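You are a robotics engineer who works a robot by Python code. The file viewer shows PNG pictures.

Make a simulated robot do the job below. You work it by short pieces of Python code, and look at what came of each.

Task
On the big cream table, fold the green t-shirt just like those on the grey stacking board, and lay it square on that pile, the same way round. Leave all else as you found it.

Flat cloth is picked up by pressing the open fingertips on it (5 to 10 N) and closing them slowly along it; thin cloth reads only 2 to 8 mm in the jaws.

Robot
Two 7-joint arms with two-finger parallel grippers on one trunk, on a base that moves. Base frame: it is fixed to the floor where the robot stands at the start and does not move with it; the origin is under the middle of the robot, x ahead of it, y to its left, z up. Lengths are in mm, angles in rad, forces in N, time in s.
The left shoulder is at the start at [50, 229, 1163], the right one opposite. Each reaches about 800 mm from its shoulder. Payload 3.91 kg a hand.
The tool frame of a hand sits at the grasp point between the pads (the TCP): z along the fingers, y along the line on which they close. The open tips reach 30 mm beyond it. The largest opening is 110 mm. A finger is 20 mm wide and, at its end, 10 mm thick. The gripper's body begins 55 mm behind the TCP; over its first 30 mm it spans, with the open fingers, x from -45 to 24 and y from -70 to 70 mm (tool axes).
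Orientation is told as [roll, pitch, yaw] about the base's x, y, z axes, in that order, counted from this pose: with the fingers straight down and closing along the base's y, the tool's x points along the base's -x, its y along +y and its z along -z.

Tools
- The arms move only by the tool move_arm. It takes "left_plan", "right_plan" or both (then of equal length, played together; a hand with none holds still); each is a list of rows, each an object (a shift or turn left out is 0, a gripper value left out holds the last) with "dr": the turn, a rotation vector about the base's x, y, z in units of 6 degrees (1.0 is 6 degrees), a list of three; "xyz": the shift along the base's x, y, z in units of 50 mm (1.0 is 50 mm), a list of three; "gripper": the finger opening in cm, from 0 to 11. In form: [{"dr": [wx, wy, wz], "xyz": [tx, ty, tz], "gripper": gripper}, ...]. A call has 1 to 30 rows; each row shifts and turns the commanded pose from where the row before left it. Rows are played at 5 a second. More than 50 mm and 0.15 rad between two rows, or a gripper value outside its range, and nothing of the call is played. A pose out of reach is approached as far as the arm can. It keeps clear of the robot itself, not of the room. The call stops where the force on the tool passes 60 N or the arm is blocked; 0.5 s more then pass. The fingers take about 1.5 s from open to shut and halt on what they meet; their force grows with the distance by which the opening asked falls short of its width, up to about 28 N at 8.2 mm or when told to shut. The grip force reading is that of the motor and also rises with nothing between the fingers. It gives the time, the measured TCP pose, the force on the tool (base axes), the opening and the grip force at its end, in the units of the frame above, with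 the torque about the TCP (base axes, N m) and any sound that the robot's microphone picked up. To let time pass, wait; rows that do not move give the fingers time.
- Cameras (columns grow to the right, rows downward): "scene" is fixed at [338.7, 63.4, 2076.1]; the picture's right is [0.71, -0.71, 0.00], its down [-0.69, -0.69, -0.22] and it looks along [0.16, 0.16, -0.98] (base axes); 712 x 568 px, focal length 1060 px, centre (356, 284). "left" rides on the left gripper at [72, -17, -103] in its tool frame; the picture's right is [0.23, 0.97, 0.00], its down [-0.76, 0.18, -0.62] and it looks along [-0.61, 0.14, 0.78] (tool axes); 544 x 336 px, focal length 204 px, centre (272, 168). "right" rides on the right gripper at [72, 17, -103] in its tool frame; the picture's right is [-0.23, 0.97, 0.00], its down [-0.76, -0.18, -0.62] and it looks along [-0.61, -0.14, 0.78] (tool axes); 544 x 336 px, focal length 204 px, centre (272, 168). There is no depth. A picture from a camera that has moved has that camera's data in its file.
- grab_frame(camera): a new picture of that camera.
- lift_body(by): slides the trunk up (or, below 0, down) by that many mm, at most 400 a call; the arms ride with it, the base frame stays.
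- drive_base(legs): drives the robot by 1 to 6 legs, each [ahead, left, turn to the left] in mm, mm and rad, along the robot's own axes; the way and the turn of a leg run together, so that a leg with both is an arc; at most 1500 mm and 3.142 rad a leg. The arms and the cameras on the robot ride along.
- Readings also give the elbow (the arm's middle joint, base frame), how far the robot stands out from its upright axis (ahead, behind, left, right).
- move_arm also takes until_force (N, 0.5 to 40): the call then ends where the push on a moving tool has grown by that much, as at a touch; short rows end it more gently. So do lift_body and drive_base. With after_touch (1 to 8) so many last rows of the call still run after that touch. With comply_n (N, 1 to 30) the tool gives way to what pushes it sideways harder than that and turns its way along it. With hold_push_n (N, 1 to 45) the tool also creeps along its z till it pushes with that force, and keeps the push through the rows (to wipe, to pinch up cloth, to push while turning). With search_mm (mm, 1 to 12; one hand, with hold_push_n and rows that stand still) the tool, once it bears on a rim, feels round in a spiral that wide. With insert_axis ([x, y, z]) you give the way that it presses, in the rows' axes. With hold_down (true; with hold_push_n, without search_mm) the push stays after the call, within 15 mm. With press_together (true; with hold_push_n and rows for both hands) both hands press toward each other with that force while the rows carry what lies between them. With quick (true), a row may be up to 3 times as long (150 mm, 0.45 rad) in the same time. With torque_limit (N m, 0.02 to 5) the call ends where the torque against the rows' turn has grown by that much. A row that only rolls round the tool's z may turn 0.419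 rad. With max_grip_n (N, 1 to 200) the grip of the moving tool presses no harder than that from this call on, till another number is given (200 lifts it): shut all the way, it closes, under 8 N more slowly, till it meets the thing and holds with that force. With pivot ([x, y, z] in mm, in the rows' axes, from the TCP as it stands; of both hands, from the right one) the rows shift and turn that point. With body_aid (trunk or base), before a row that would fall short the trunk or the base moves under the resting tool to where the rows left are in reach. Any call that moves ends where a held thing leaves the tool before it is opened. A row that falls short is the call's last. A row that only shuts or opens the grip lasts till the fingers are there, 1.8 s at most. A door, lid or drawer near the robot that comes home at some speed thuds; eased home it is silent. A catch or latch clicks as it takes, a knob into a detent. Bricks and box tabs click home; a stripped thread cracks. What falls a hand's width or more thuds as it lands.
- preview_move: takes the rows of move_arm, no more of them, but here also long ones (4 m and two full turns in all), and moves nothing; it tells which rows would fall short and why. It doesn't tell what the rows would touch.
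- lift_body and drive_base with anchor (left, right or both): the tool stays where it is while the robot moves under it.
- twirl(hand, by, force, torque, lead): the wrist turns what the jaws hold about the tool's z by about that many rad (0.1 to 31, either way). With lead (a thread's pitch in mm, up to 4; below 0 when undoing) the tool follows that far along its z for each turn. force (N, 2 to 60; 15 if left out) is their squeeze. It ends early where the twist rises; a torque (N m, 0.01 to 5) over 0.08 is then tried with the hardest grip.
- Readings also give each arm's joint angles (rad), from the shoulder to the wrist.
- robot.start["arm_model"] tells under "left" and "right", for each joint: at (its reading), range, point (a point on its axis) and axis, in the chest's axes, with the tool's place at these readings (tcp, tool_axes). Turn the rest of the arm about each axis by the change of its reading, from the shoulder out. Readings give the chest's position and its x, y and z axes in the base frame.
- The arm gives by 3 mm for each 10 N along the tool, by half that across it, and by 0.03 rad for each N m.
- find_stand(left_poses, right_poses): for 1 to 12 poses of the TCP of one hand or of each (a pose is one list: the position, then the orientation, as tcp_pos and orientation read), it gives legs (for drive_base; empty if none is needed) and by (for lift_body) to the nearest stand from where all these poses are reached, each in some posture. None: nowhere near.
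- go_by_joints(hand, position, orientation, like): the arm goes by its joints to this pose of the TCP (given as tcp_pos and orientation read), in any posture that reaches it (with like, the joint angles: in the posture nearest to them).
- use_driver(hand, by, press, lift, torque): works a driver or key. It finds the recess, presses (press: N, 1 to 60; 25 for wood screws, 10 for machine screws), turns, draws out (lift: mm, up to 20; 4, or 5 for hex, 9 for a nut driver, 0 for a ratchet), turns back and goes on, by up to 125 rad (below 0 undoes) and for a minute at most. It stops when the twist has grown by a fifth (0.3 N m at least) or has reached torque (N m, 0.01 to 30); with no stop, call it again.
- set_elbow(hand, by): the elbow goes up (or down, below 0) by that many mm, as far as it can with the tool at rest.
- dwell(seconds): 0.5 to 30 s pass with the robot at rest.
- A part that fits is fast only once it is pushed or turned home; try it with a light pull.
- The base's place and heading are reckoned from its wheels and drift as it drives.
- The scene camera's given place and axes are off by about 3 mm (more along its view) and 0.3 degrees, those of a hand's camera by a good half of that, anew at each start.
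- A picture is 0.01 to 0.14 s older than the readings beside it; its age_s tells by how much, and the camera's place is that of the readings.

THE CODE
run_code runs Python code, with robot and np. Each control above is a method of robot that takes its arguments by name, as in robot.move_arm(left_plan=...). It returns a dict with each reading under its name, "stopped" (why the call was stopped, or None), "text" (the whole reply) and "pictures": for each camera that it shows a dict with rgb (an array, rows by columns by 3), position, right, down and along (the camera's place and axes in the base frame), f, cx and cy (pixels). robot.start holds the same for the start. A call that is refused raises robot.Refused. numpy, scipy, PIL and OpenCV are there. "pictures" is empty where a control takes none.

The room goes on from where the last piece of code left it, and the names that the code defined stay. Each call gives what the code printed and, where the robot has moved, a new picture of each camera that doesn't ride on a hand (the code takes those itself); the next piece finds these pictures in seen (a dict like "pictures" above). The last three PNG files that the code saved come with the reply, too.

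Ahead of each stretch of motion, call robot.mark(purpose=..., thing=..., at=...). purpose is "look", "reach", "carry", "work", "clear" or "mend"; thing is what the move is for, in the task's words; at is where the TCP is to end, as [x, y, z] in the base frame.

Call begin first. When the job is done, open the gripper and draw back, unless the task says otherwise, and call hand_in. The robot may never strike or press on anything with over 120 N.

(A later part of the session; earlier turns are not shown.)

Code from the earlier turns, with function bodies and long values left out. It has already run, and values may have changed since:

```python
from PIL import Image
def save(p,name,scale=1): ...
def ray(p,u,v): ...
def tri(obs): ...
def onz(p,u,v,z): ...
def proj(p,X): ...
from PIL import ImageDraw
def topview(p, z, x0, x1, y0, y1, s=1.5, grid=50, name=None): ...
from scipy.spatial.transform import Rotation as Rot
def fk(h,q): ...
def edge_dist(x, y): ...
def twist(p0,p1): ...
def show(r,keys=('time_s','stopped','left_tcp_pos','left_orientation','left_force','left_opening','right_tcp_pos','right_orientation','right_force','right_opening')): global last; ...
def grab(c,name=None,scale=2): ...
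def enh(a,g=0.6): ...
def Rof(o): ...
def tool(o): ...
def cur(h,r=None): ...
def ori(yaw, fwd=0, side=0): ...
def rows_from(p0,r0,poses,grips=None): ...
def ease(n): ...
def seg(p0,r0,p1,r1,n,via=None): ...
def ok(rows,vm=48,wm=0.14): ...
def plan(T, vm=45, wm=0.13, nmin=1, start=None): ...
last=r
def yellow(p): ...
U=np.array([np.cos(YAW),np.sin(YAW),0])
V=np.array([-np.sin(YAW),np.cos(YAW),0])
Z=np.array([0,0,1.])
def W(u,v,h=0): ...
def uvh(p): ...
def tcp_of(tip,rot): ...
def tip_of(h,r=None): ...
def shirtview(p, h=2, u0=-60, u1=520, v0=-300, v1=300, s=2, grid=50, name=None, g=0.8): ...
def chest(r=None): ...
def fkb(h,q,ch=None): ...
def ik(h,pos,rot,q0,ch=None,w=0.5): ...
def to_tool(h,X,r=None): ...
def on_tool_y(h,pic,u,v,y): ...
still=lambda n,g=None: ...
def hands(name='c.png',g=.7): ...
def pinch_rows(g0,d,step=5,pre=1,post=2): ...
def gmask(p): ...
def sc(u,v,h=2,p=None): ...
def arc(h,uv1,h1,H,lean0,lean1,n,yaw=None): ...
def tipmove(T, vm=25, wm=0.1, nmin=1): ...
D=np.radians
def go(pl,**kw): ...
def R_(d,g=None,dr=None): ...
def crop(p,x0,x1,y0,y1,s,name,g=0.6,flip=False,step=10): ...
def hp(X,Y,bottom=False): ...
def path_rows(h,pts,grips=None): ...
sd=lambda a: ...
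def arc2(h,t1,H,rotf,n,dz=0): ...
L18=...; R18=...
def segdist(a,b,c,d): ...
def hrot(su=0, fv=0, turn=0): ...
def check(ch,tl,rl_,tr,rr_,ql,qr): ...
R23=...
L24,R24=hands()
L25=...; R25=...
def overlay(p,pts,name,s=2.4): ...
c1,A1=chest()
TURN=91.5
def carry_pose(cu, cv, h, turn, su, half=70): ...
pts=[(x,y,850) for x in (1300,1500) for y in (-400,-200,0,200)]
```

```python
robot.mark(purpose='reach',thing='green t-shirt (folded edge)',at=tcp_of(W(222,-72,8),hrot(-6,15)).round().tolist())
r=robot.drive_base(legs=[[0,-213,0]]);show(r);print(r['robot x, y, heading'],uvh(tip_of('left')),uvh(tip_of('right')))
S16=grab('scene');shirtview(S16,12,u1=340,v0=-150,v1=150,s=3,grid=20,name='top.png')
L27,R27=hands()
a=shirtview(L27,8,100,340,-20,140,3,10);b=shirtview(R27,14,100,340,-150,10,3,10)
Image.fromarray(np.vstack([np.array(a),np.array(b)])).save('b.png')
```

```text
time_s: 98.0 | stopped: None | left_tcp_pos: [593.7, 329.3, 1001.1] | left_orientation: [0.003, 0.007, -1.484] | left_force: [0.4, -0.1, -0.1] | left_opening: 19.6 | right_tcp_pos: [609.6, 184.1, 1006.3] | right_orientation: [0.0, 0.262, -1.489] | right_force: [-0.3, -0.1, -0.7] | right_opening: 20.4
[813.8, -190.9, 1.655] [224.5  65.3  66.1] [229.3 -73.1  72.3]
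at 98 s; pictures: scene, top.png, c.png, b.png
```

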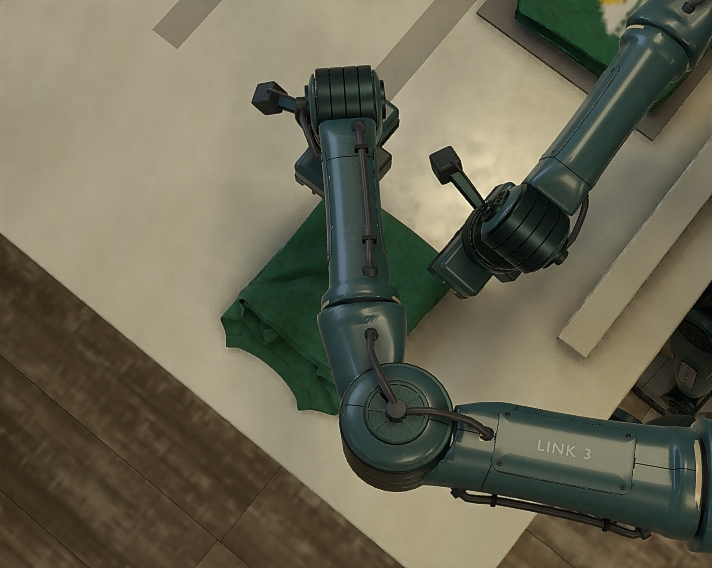

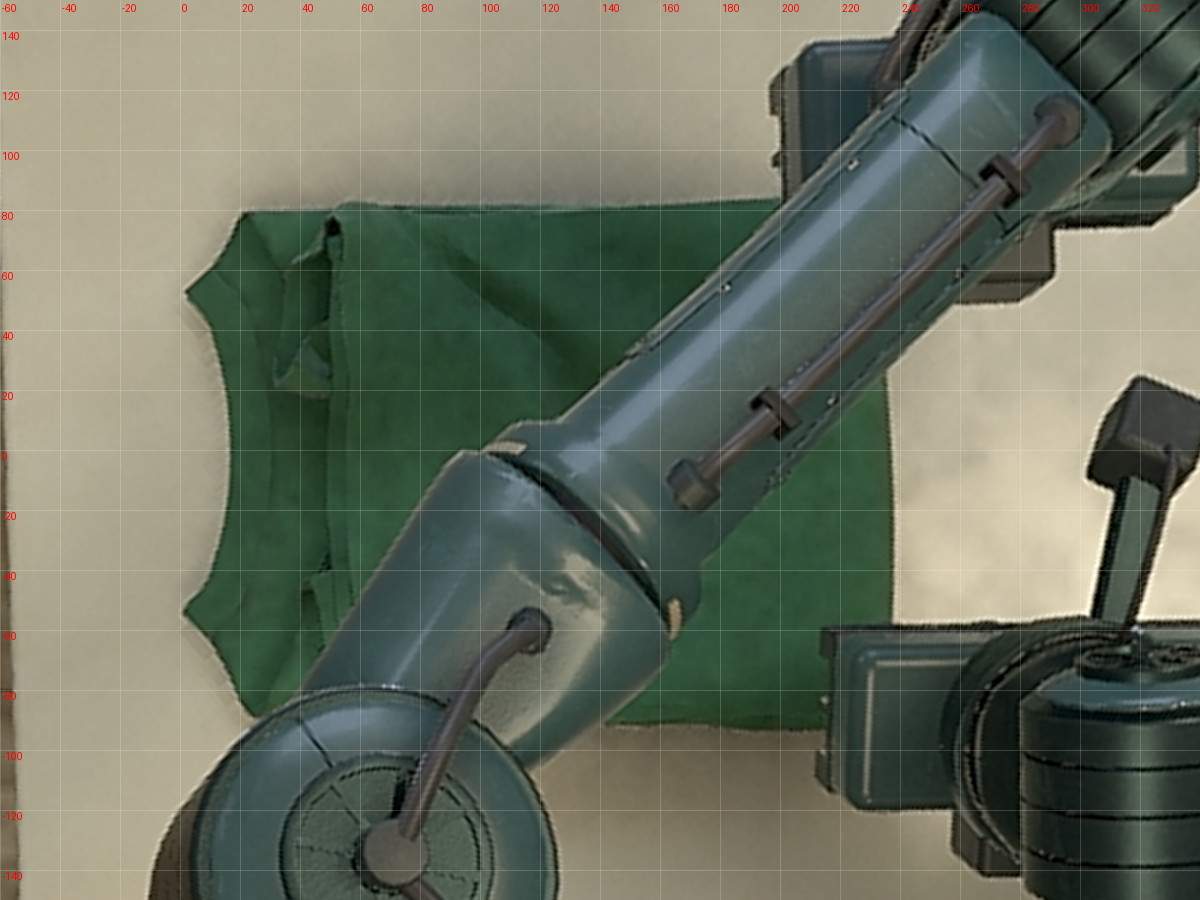

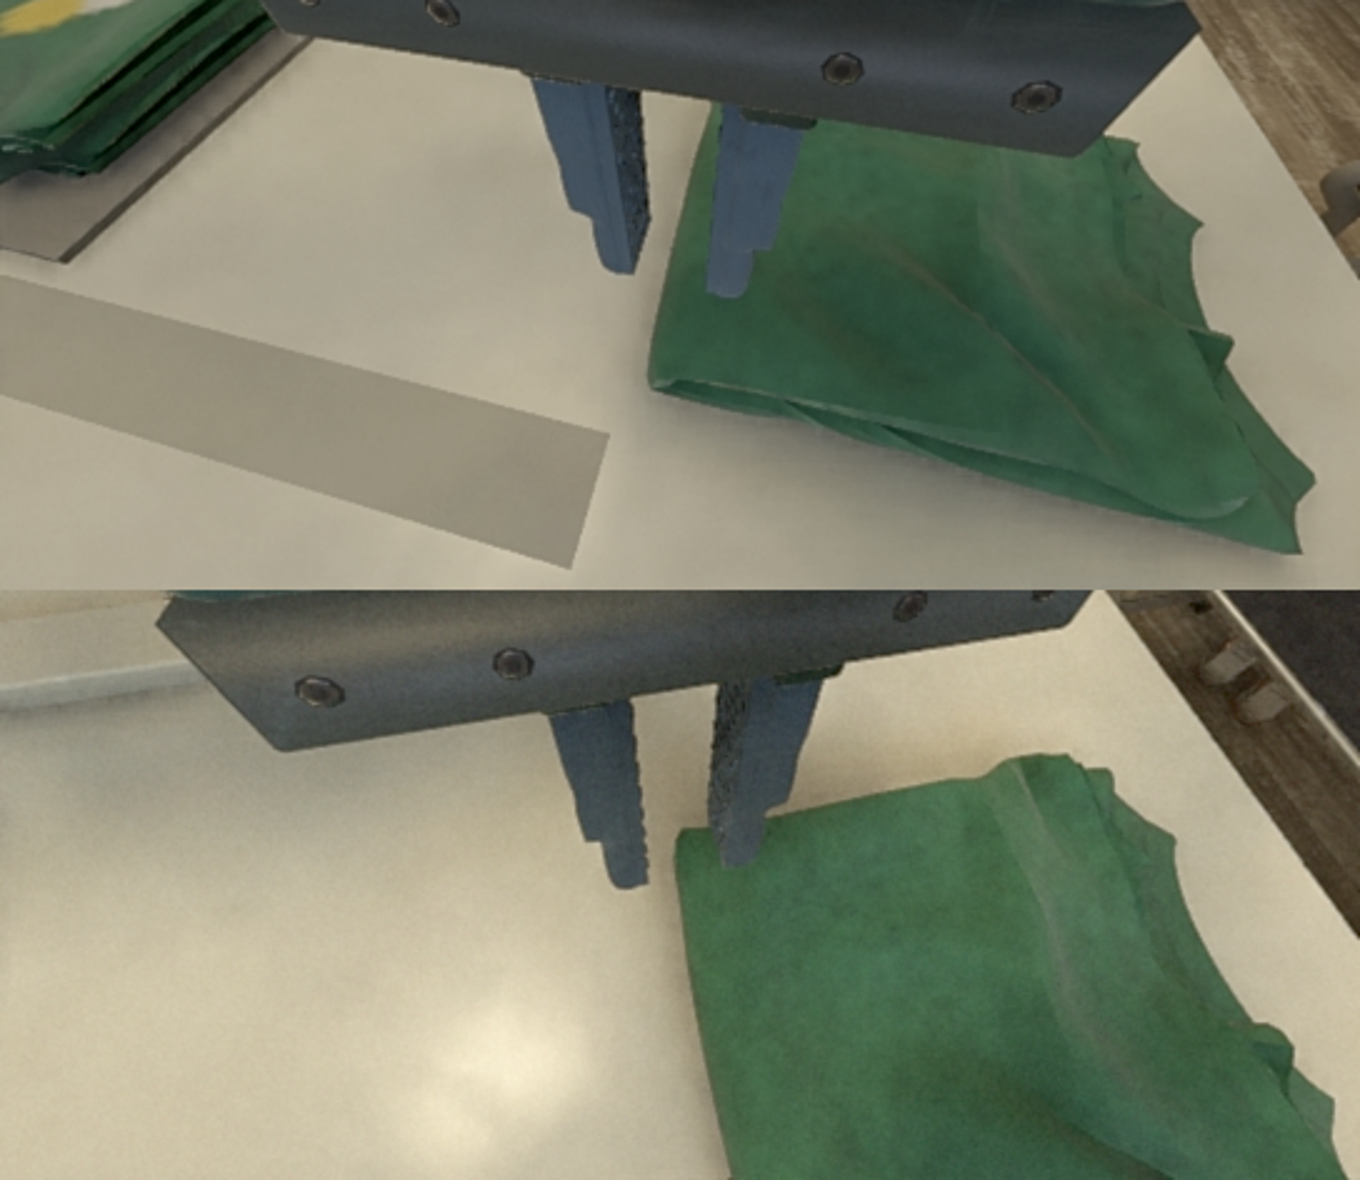

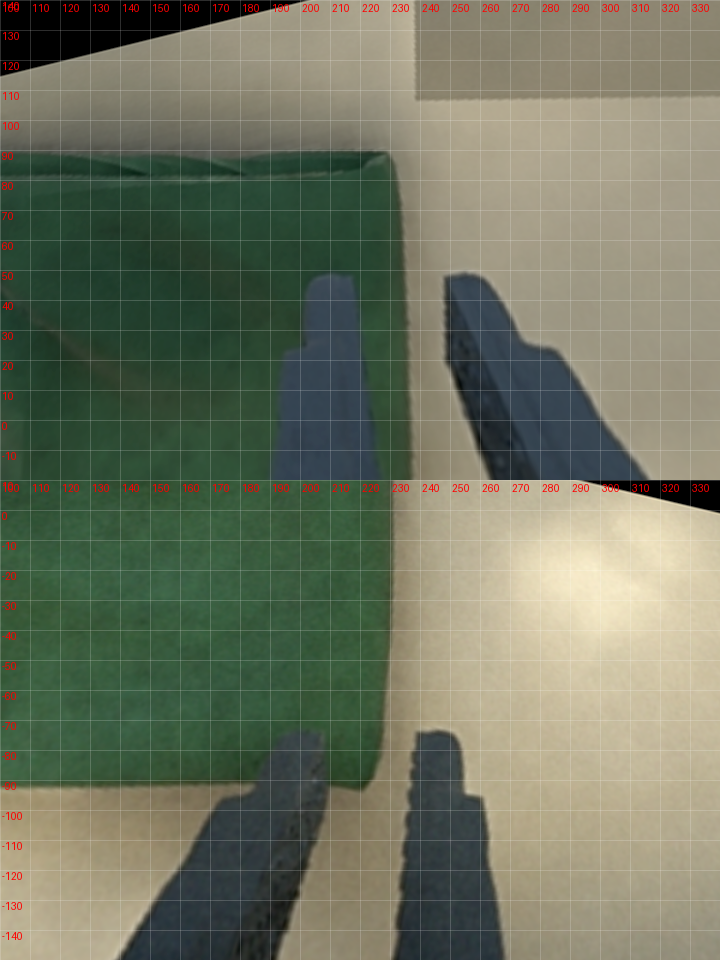

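```python
pl=tipmove({'left':(W(222,68,16),hrot(-6),[3.0,3.8,3.8,3.8]),'right':(W(216,-69,22),hrot(-6,15),[3.0,3.8,3.8,3.8])},vm=14)
if go(pl):
    r=robot.move_arm(left_plan=still(7),right_plan=still(7),hold_push_n=6,insert_axis=[0,0,-1]);show(r);print(uvh(tip_of('left')),uvh(tip_of('right')))
    L28,R28=hands()
```

```text
time_s: 99.4 | stopped: None | left_tcp_pos: [594.7, 332.5, 950.8] | left_orientation: [-0.101, -0.004, -1.492] | left_force: [0.6, -0.5, -0.4] | left_opening: 37.7 | right_tcp_pos: [600.6, 187.4, 956.1] | right_orientation: [-0.11, 0.262, -1.527] | right_force: [0.0, -0.2, -0.2] | right_opening: 38.1
tips [222.6  68.1  16. ] [217.6 -69.1  22.3] q [1.436, 0.48, -1.775, 1.283, 1.461, -1.36, -2.311] [1.318, -0.258, -1.738, 1.3, -2.058, 1.323, 1.679]
time_s: 101.3 | stopped: None | left_tcp_pos: [595.4, 332.1, 936.9] | left_orientation: [-0.103, 0.0, -1.492] | left_force: [0.4, -0.2, 2.9] | left_opening: 37.7 | right_tcp_pos: [600.1, 186.7, 943.0] | right_orientation: [-0.115, 0.262, -1.527] | right_force: [0.0, 0.1, 4.4] | right_opening: 38.5
[223.2  67.7   2.1] [216.9 -69.8   9.2]
at 101 s; pictures: scene, c.png
```

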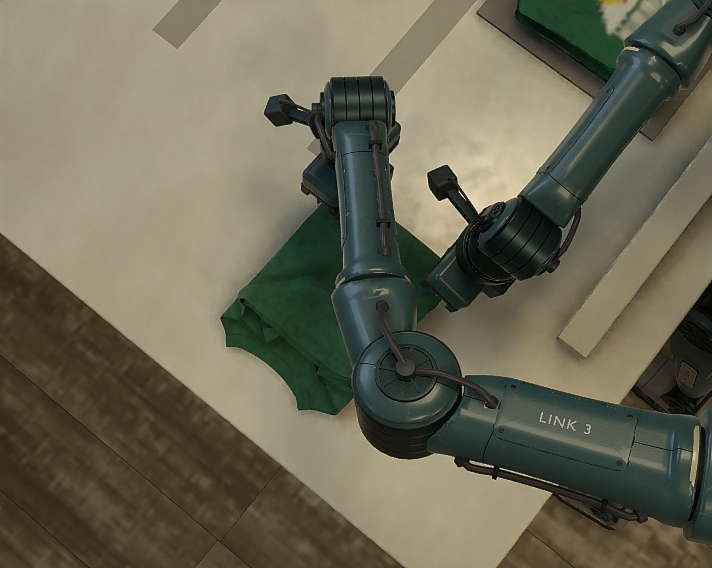

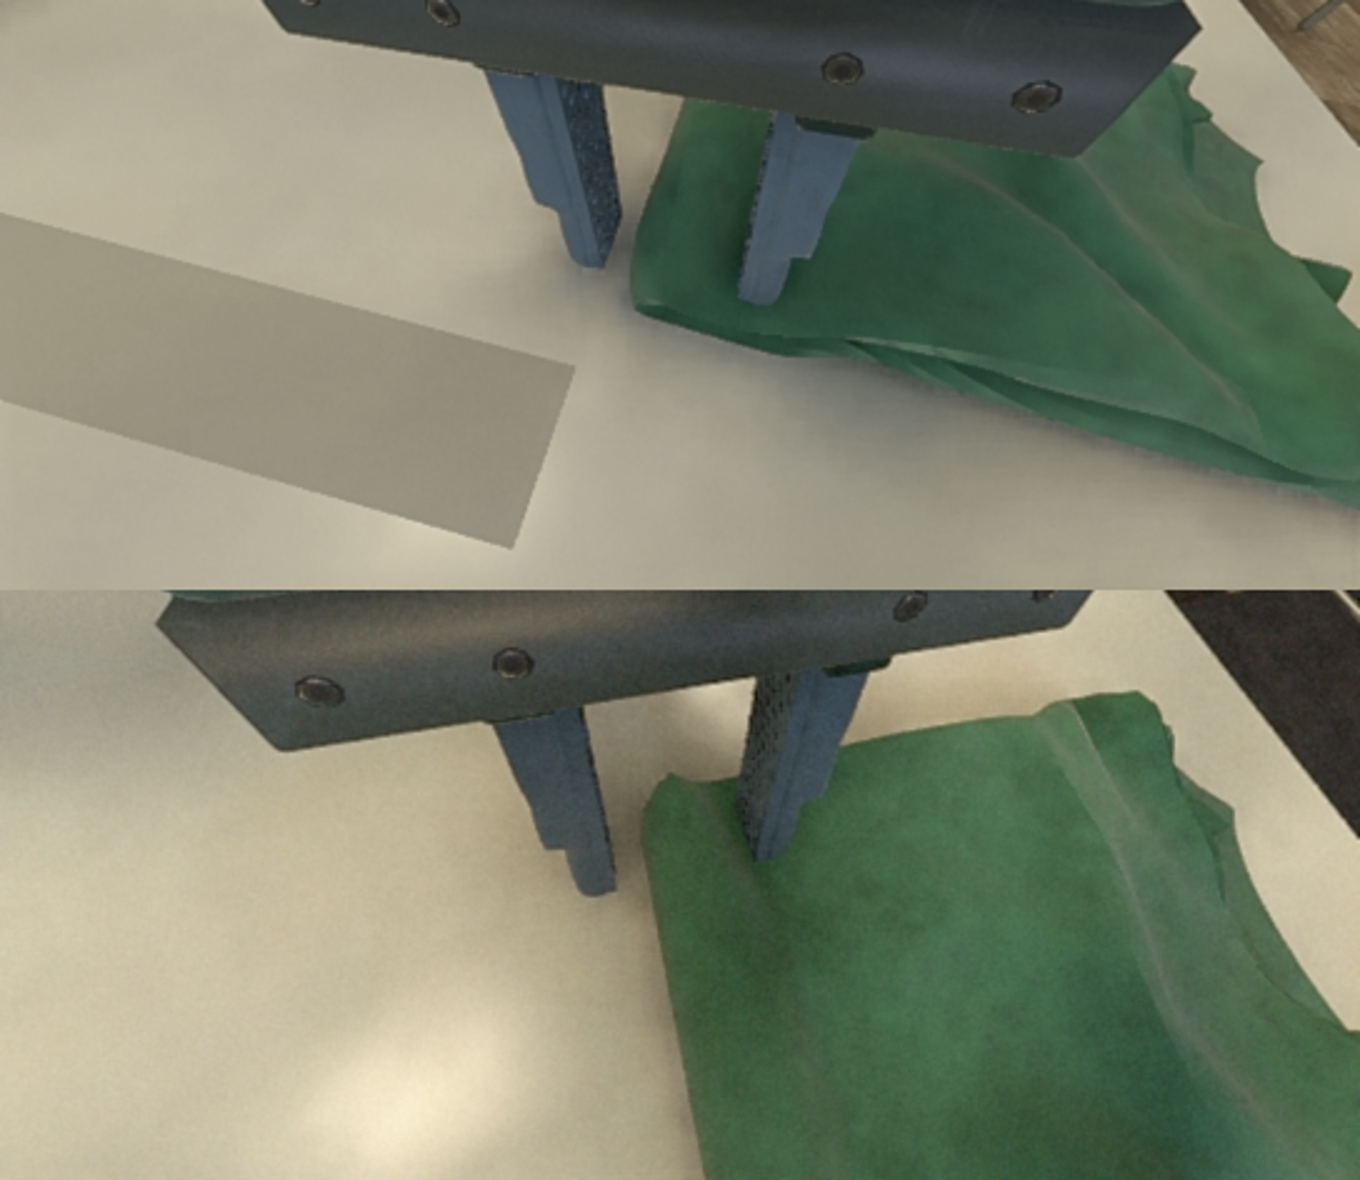

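```python
robot.mark(purpose='work',thing='green t-shirt (pinch the folded edge)',at=last['right_tcp_pos'])
lp=still(2)+[R_(-U*d,g) for g,d in zip((33,28,23,18,13,8,0),(3.5,2.5,2.5,2.5,2,1.5,0.5))]+still(2)
r=robot.move_arm(left_plan=lp,right_plan=lp,hold_push_n=6,insert_axis=[0,0,-1]);show(r);print(uvh(tip_of('left')),uvh(tip_of('right')),r['left_grip_force'],r['right_grip_force'])
L29,R29=hands()
```

```text
time_s: 103.9 | stopped: None | left_tcp_pos: [581.5, 331.7, 939.0] | left_orientation: [-0.1, 0.003, -1.496] | left_force: [1.1, -0.7, 6.1] | left_opening: 7.0 | right_tcp_pos: [585.1, 186.0, 944.7] | right_orientation: [-0.117, 0.264, -1.524] | right_force: [0.2, -0.3, 6.7] | right_opening: 7.8
[209.4  68.5   4.2] [201.8 -69.3  10.9] 21.5 20.5
at 104 s; pictures: scene, c.png
```

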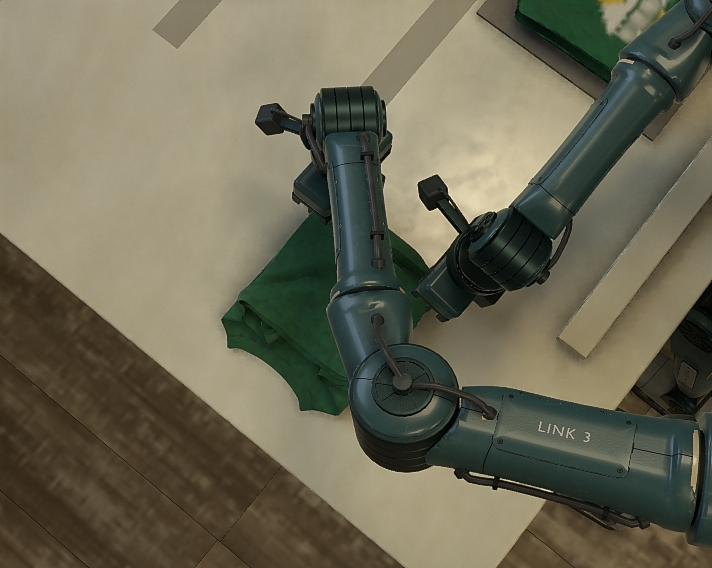

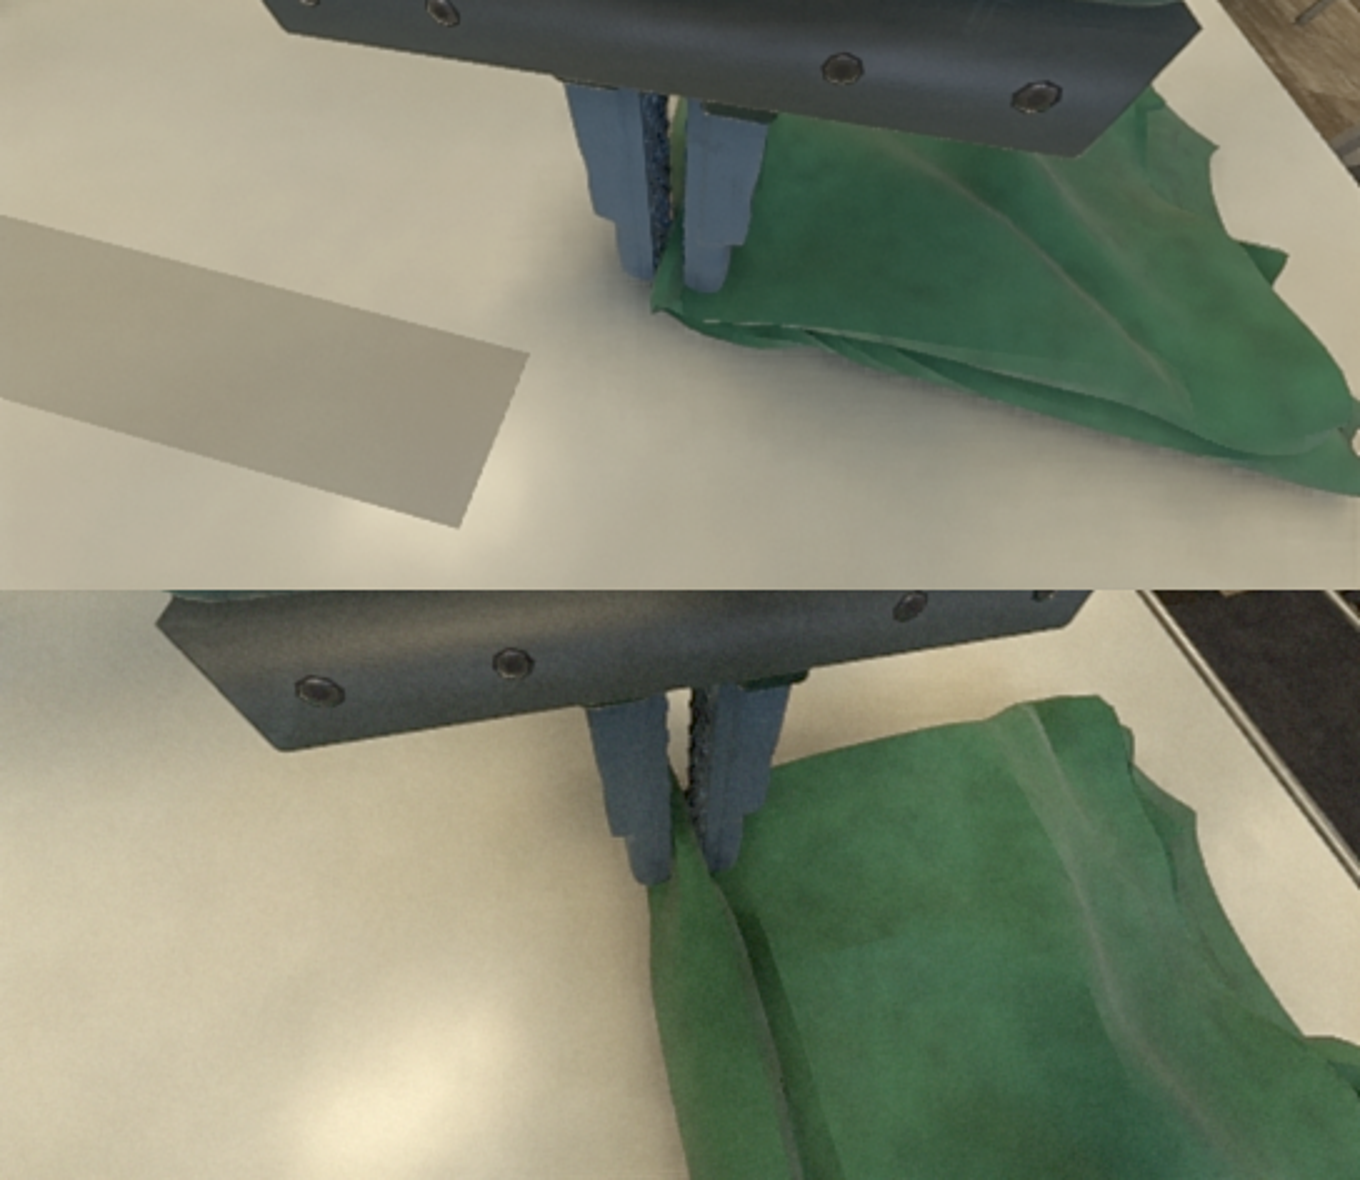

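```python
pl=tipmove({'left':(W(259,69,268+3),hrot(0),None,W(195,68,150)),'right':(W(252,-69,274+3),hrot(0,15),None,W(188,-69,156))},vm=22)
robot.mark(purpose='carry',thing='green t-shirt',at=tcp_of(W(670,-118,65),hrot(24,15,91.5)).round().tolist())
print(len(pl['left_plan']))
if go(pl):
    S17=grab('scene');save(S17,'top.png',2)
    L30,R30=hands()
```

```text
16
time_s: 107.8 | stopped: None | left_tcp_pos: [626.4, 335.5, 1202.4] | left_orientation: [-0.004, -0.002, -1.496] | left_force: [0.1, -0.4, -1.0] | left_opening: 6.7 | right_tcp_pos: [631.6, 190.4, 1208.2] | right_orientation: [0.01, 0.257, -1.494] | right_force: [-0.1, -0.2, -0.9] | right_opening: 7.4
tips [257.4  68.8 267.4] [252.1 -68.6 274.2] q [1.817, 0.461, -1.566, 1.274, 1.747, -1.747, -2.323] [1.838, -0.218, -1.438, 1.346, -1.588, 1.714, 1.574]
at 109 s; pictures: scene, top.png, c.png
```

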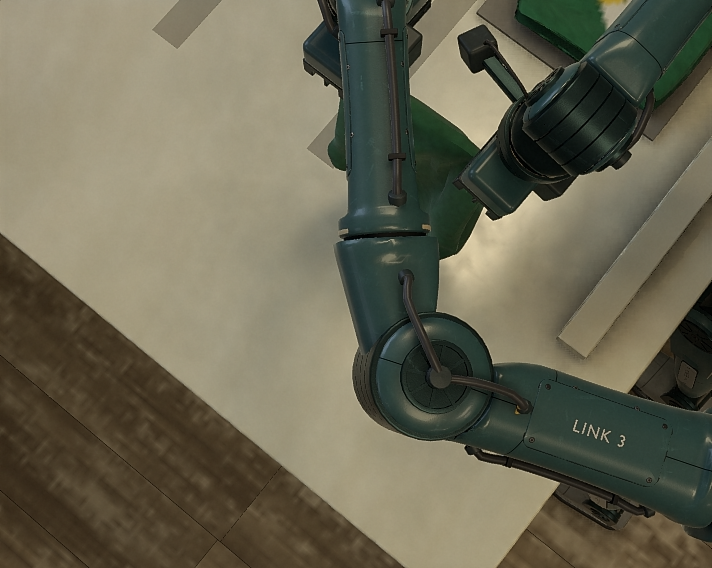

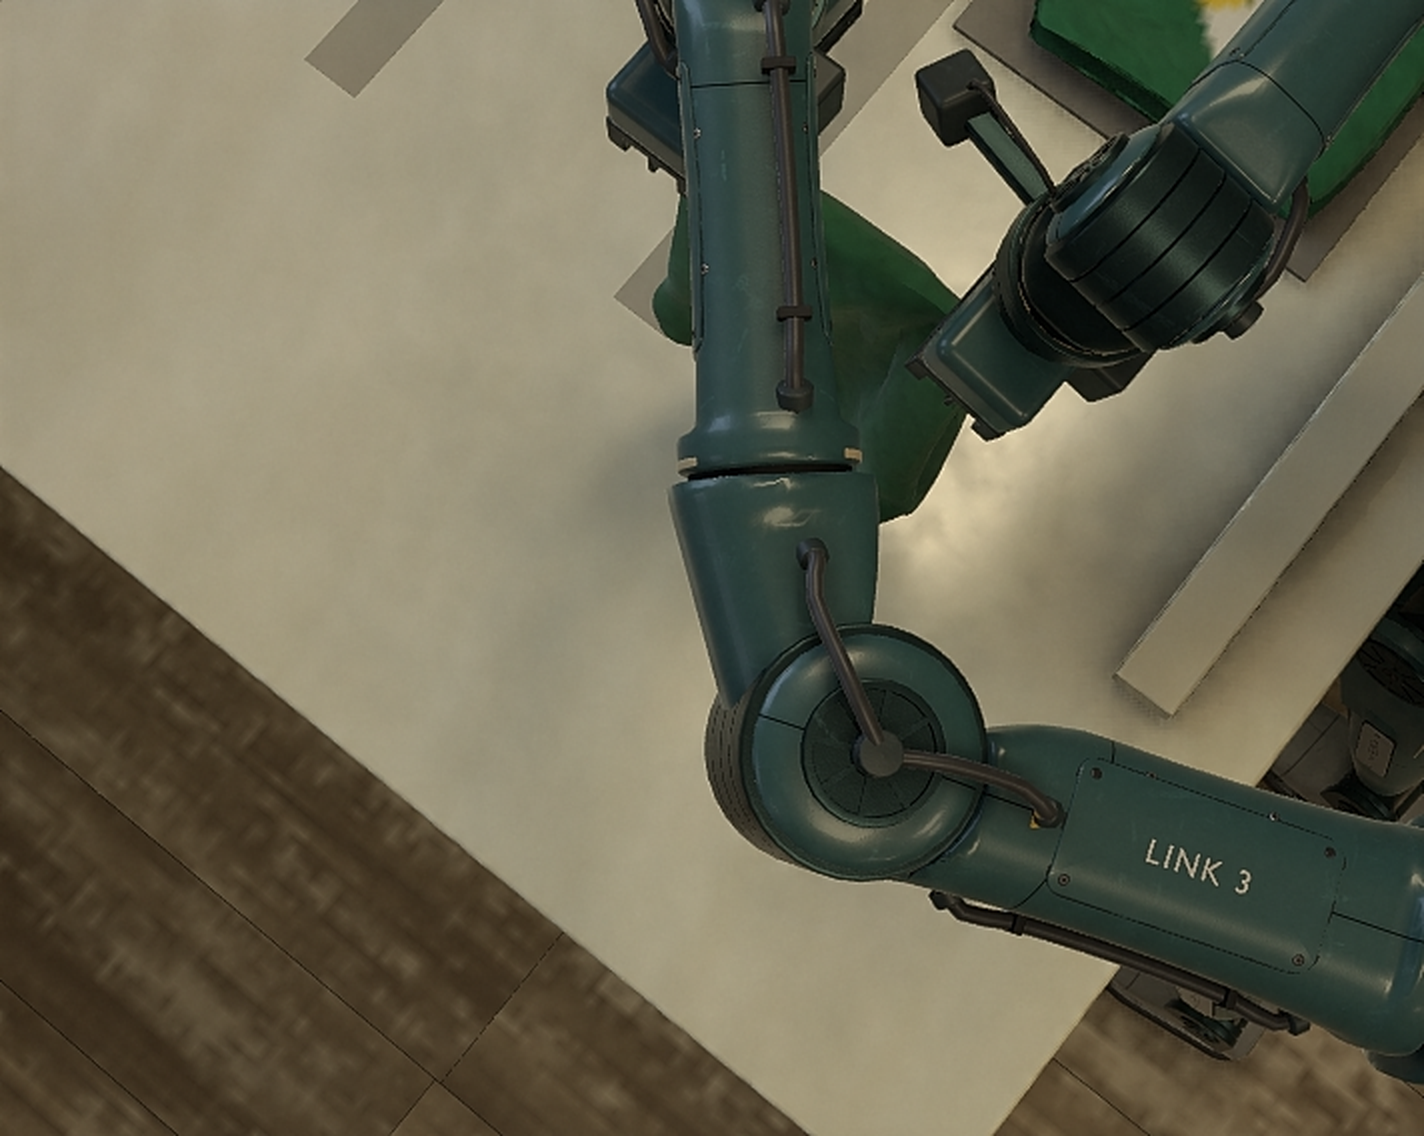

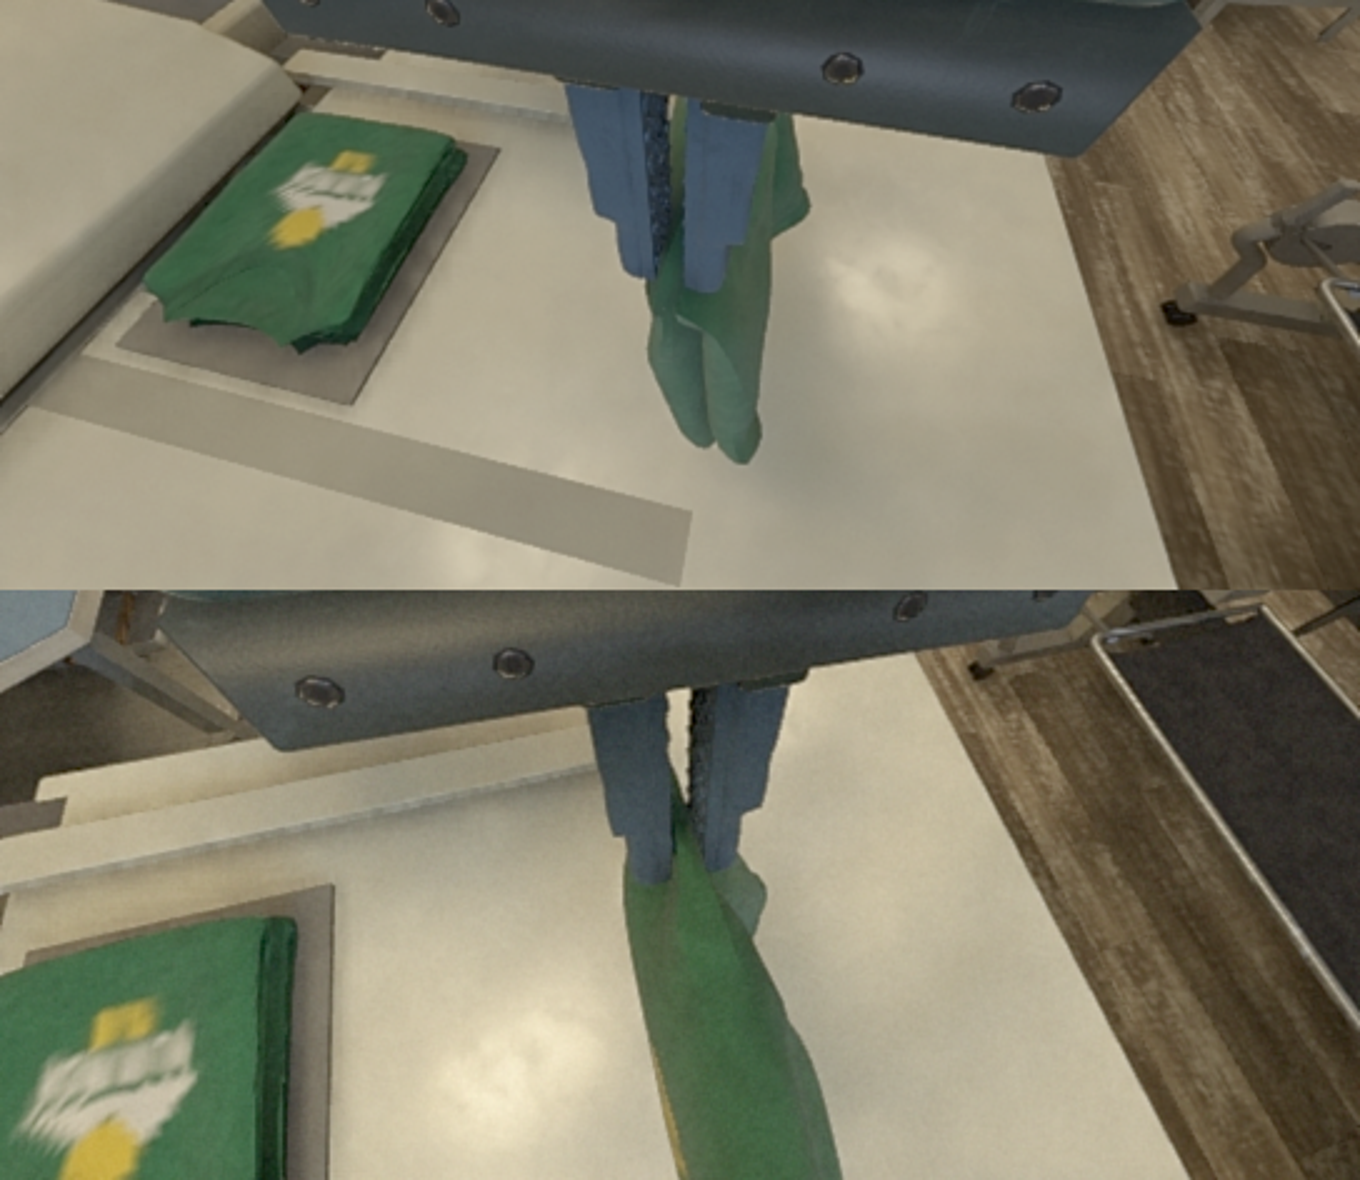

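```python
def pair(cu,cv,h,turn,su,line=None,half=68.7,dh=6.5):
    T=Rot.from_rotvec(Z*D(turn if line is None else line));c=W(cu,cv,h);a=T.apply(V)*half
    return (c+a,hrot(su,0,turn)),(c-a+Z*dh,hrot(su,15,turn))
n=22;lp=[];rp=[]
for s in ease(n):
    c=(1-s)**2*np.array([254.7,0,267.5])+2*s*(1-s)*np.array([420,45,292])+s*s*np.array([598,95,277])
    a,b=pair(*c,91*s,20*s,line=-2.2+94.8*s,dh=6.5-2*s);lp.append(a);rp.append(b)
pl=dict(left_plan=path_rows('left',lp),right_plan=path_rows('right',rp));print(ok(pl['left_plan']),ok(pl['right_plan']))
if go(pl):
    print(last['right_elbow'])
    L31,R31=hands()
    a=shirtview(L31,33,440,760,-180,160,2.2,20);b=shirtview(R31,40,440,760,-180,160,2.2,20)
    Image.fromarray(np.hstack([np.array(a),np.array(b)])).save('b.png')
```

```text
True True
time_s: 113.7 | stopped: None | left_tcp_pos: [898.1, 368.6, 1210.4] | left_orientation: [0.349, -0.005, 0.089] | left_force: [3.3, -0.1, -0.5] | left_opening: 6.3 | right_tcp_pos: [1041.1, 385.8, 1213.7] | right_orientation: [0.36, 0.248, 0.184] | right_force: [-3.2, -0.7, -1.1] | right_opening: 7.0
tips [530.9  91.8 277.2] [666.8  97.7 281.5] q [1.874, -0.267, -1.637, 0.815, 1.578, -1.497, -0.482] [1.632, 0.932, -1.281, 1.529, -1.517, 1.478, -1.012]
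[1261.1, 97.1, 1286.1]
at 114 s; pictures: scene, c.png, b.png
```

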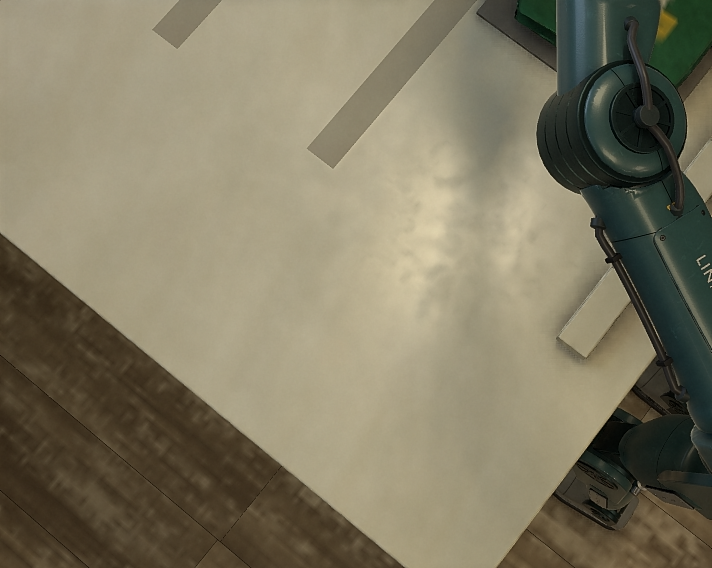

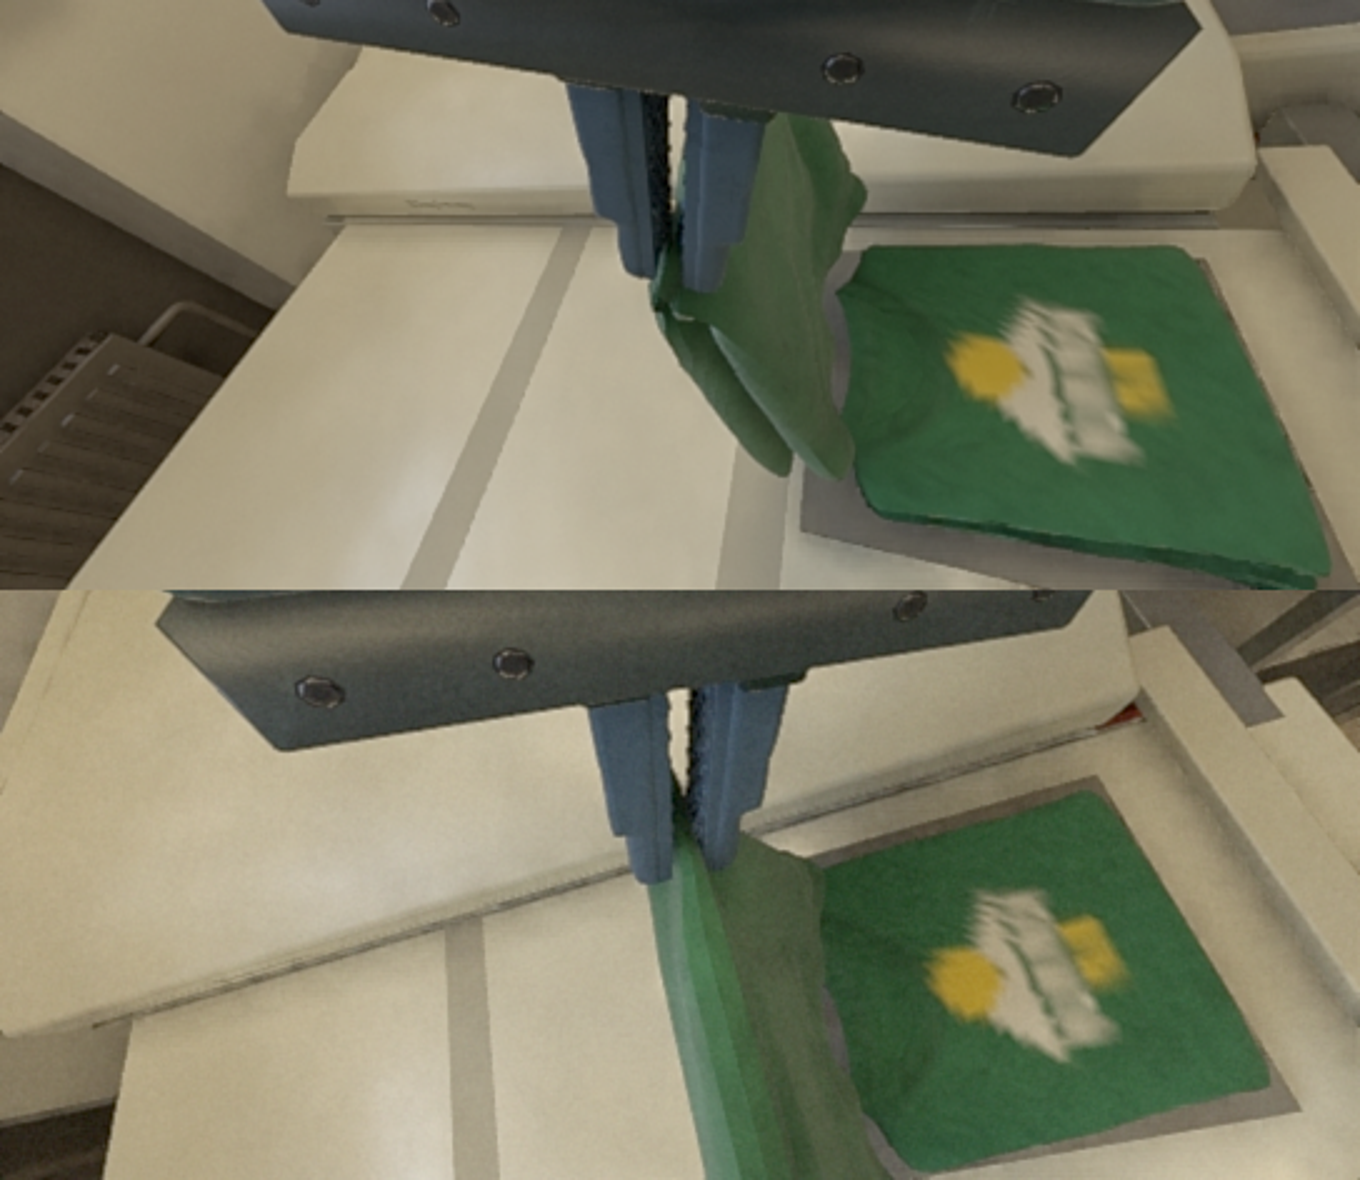

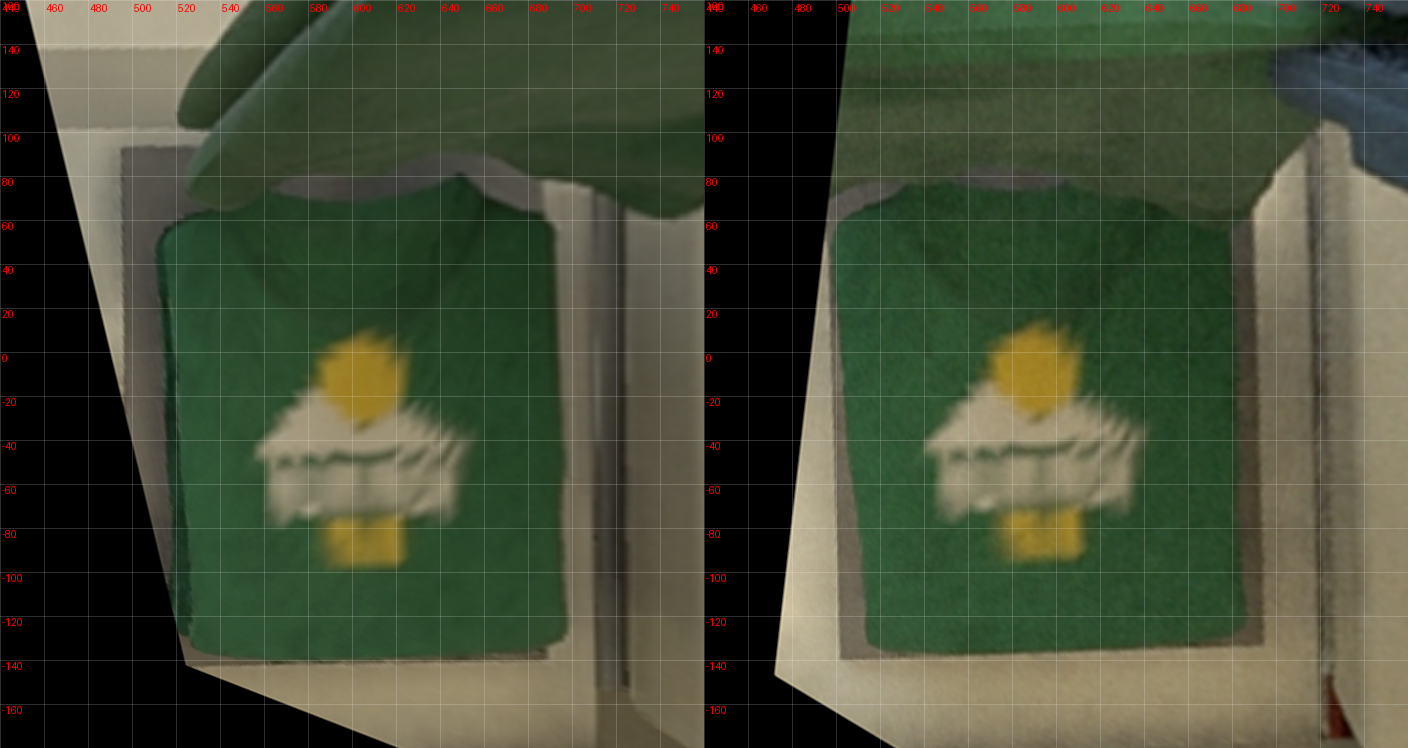

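```python
def lay(v,h,su):
    k=(55-v)/185
    return (W(530.5+7*k,v,h),hrot(su,0,91.5)),(W(657.5+8.5*k,v+8,h+5),hrot(su,15,91.5))
way=[(92,270),(92,258),(90,245),(85,232),(76,220),(64,208),(50,196),(36,184),(22,172),(10,162),(2,156)]
ps=[lay(v,h,20+2*i/10) for i,(v,h) in enumerate(way)]
pl=dict(left_plan=path_rows('left',[p[0] for p in ps]),right_plan=path_rows('right',[p[1] for p in ps]))
if go(pl):
    print(last['right_elbow'])
    L32,R32=hands()
    a=shirtview(L32,36,440,760,-180,160,2.2,20);b=shirtview(R32,42,440,760,-180,160,2.2,20)
    Image.fromarray(np.hstack([np.array(a),np.array(b)])).save('b.png')
```

```text
time_s: 116.9 | stopped: None | left_tcp_pos: [905.6, 277.8, 1089.6] | left_orientation: [0.379, 0.006, 0.103] | left_force: [0.8, -0.3, 0.0] | left_opening: 6.3 | right_tcp_pos: [1040.4, 296.9, 1093.2] | right_orientation: [0.394, 0.242, 0.201] | right_force: [-0.6, -0.2, -0.8] | right_opening: 7.0
tips [531.1   1.5 156.7] [659.4   9.9 161.3] q [1.78, -0.155, -1.805, 1.389, 1.442, -1.349, 0.023] [1.37, 1.215, -1.349, 2.014, -1.693, 1.176, -0.834]
[1314.0, 27.1, 1247.0]
at 117 s; pictures: scene, c.png, b.png
```

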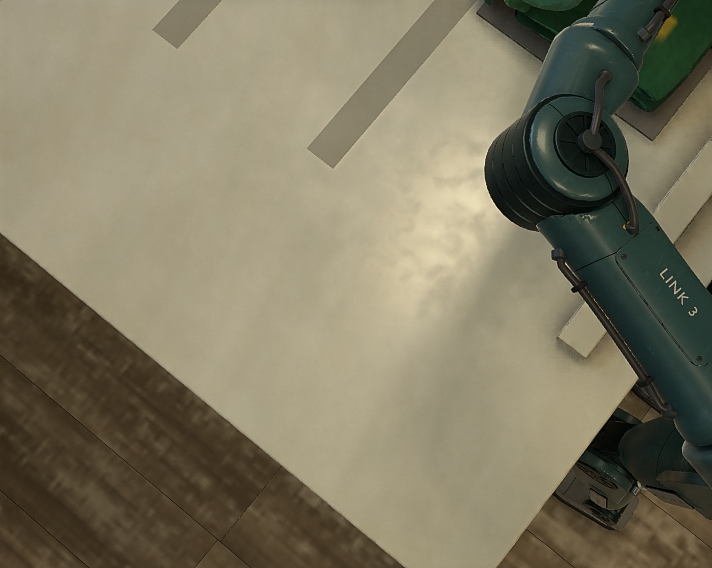

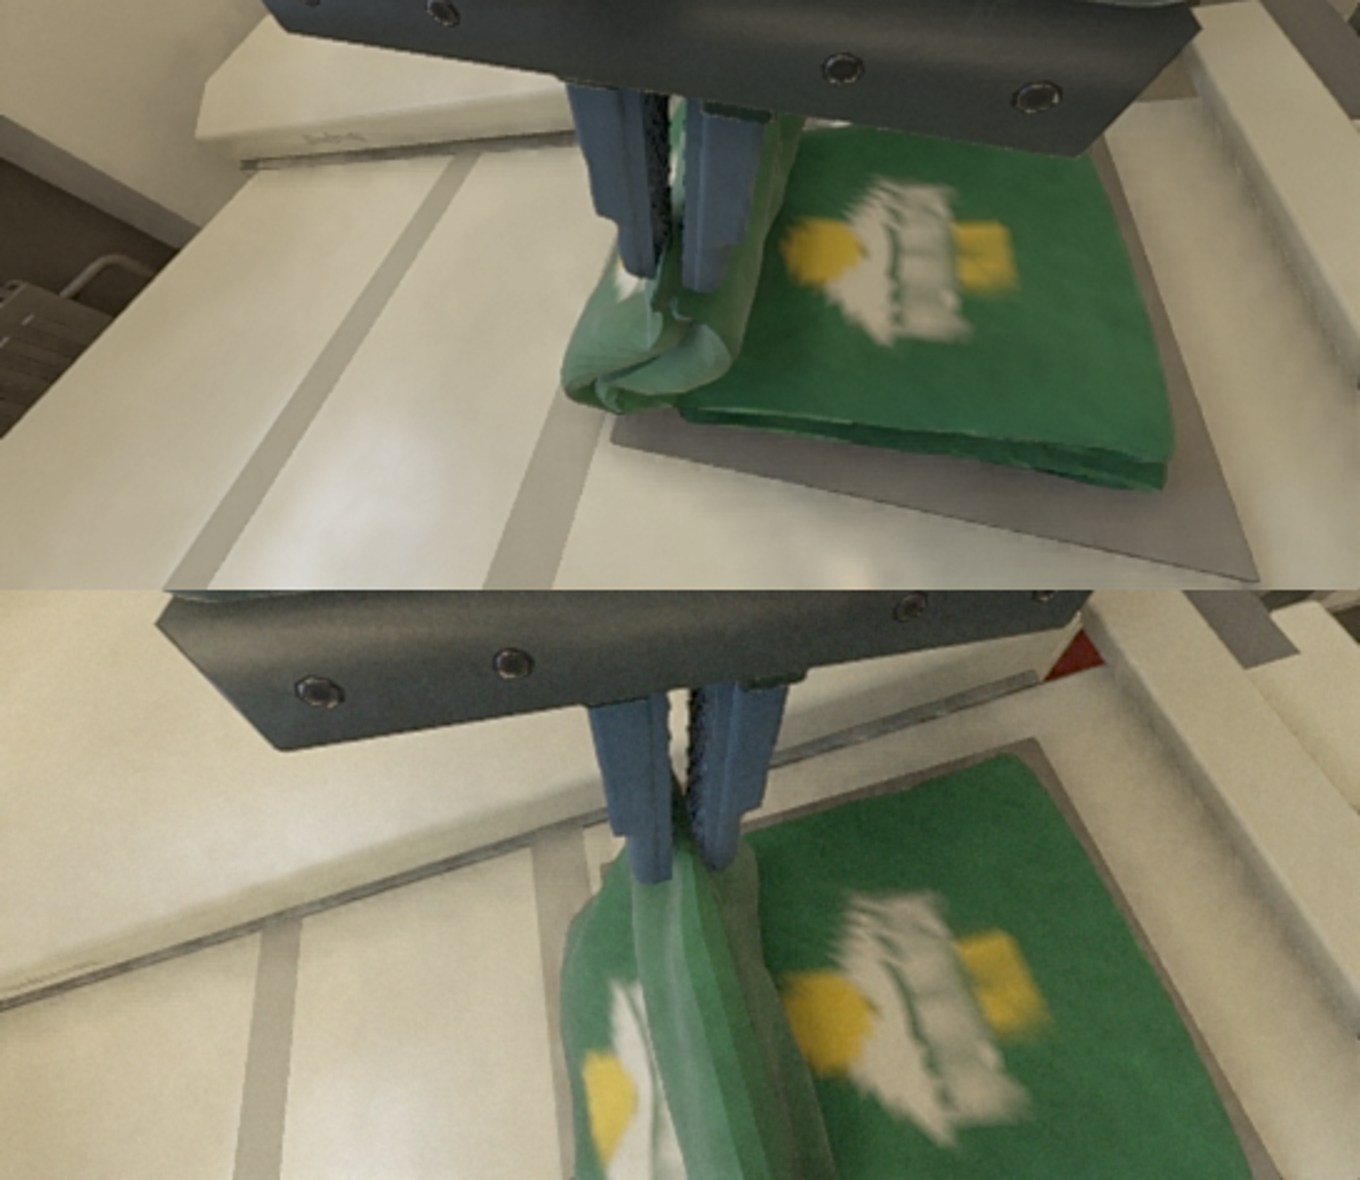

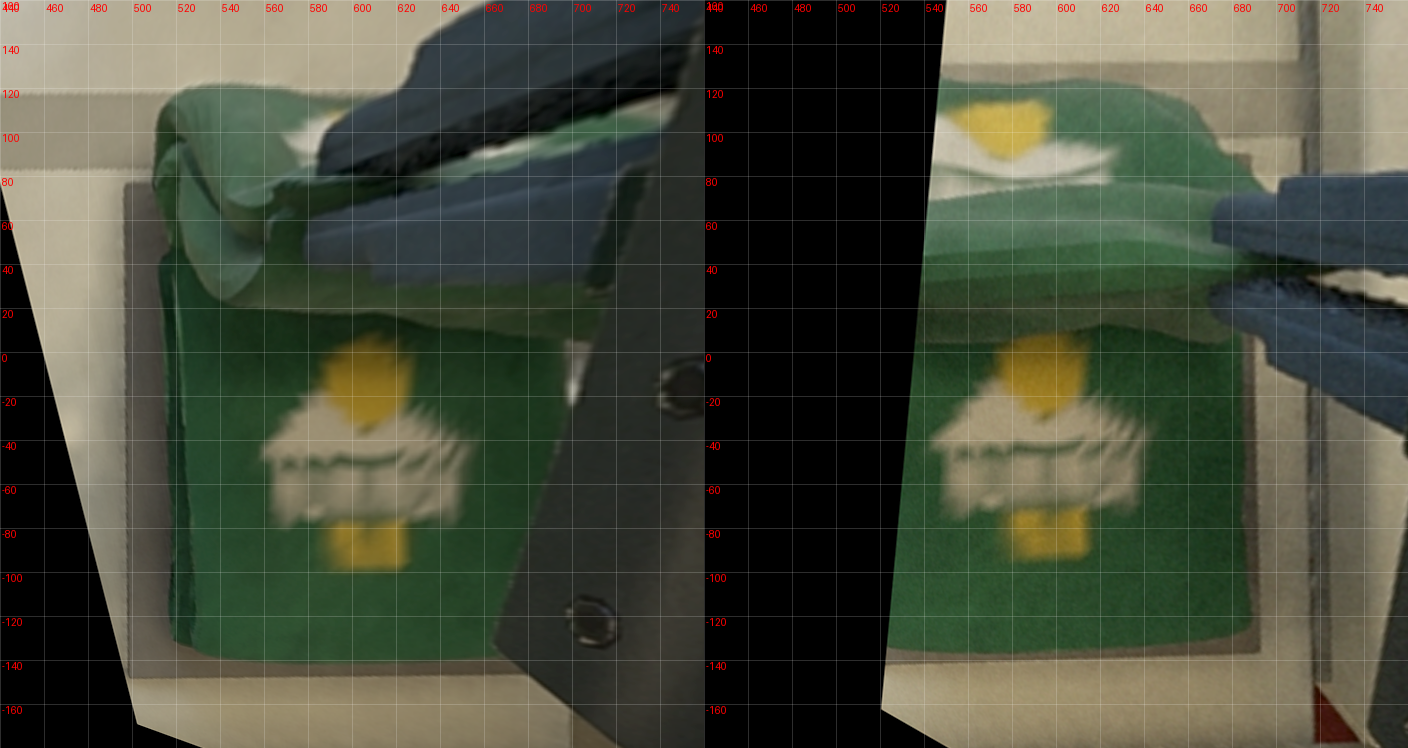

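```python
crop(L32,220,340,50,150,10,'a.png',0.7,True)
S18=grab('scene');crop(S18,460,610,0,70,9,'b.png',0.6)
crop(R32,200,340,0,150,7,'c.png',0.7,True)
print(uvh(L32['position']),uvh(R32['position']))
```

```text
[460.8 -65.3 274.8] [625.8 -30.  303.8]
at 117 s; pictures: a.png, b.png, c.png
```

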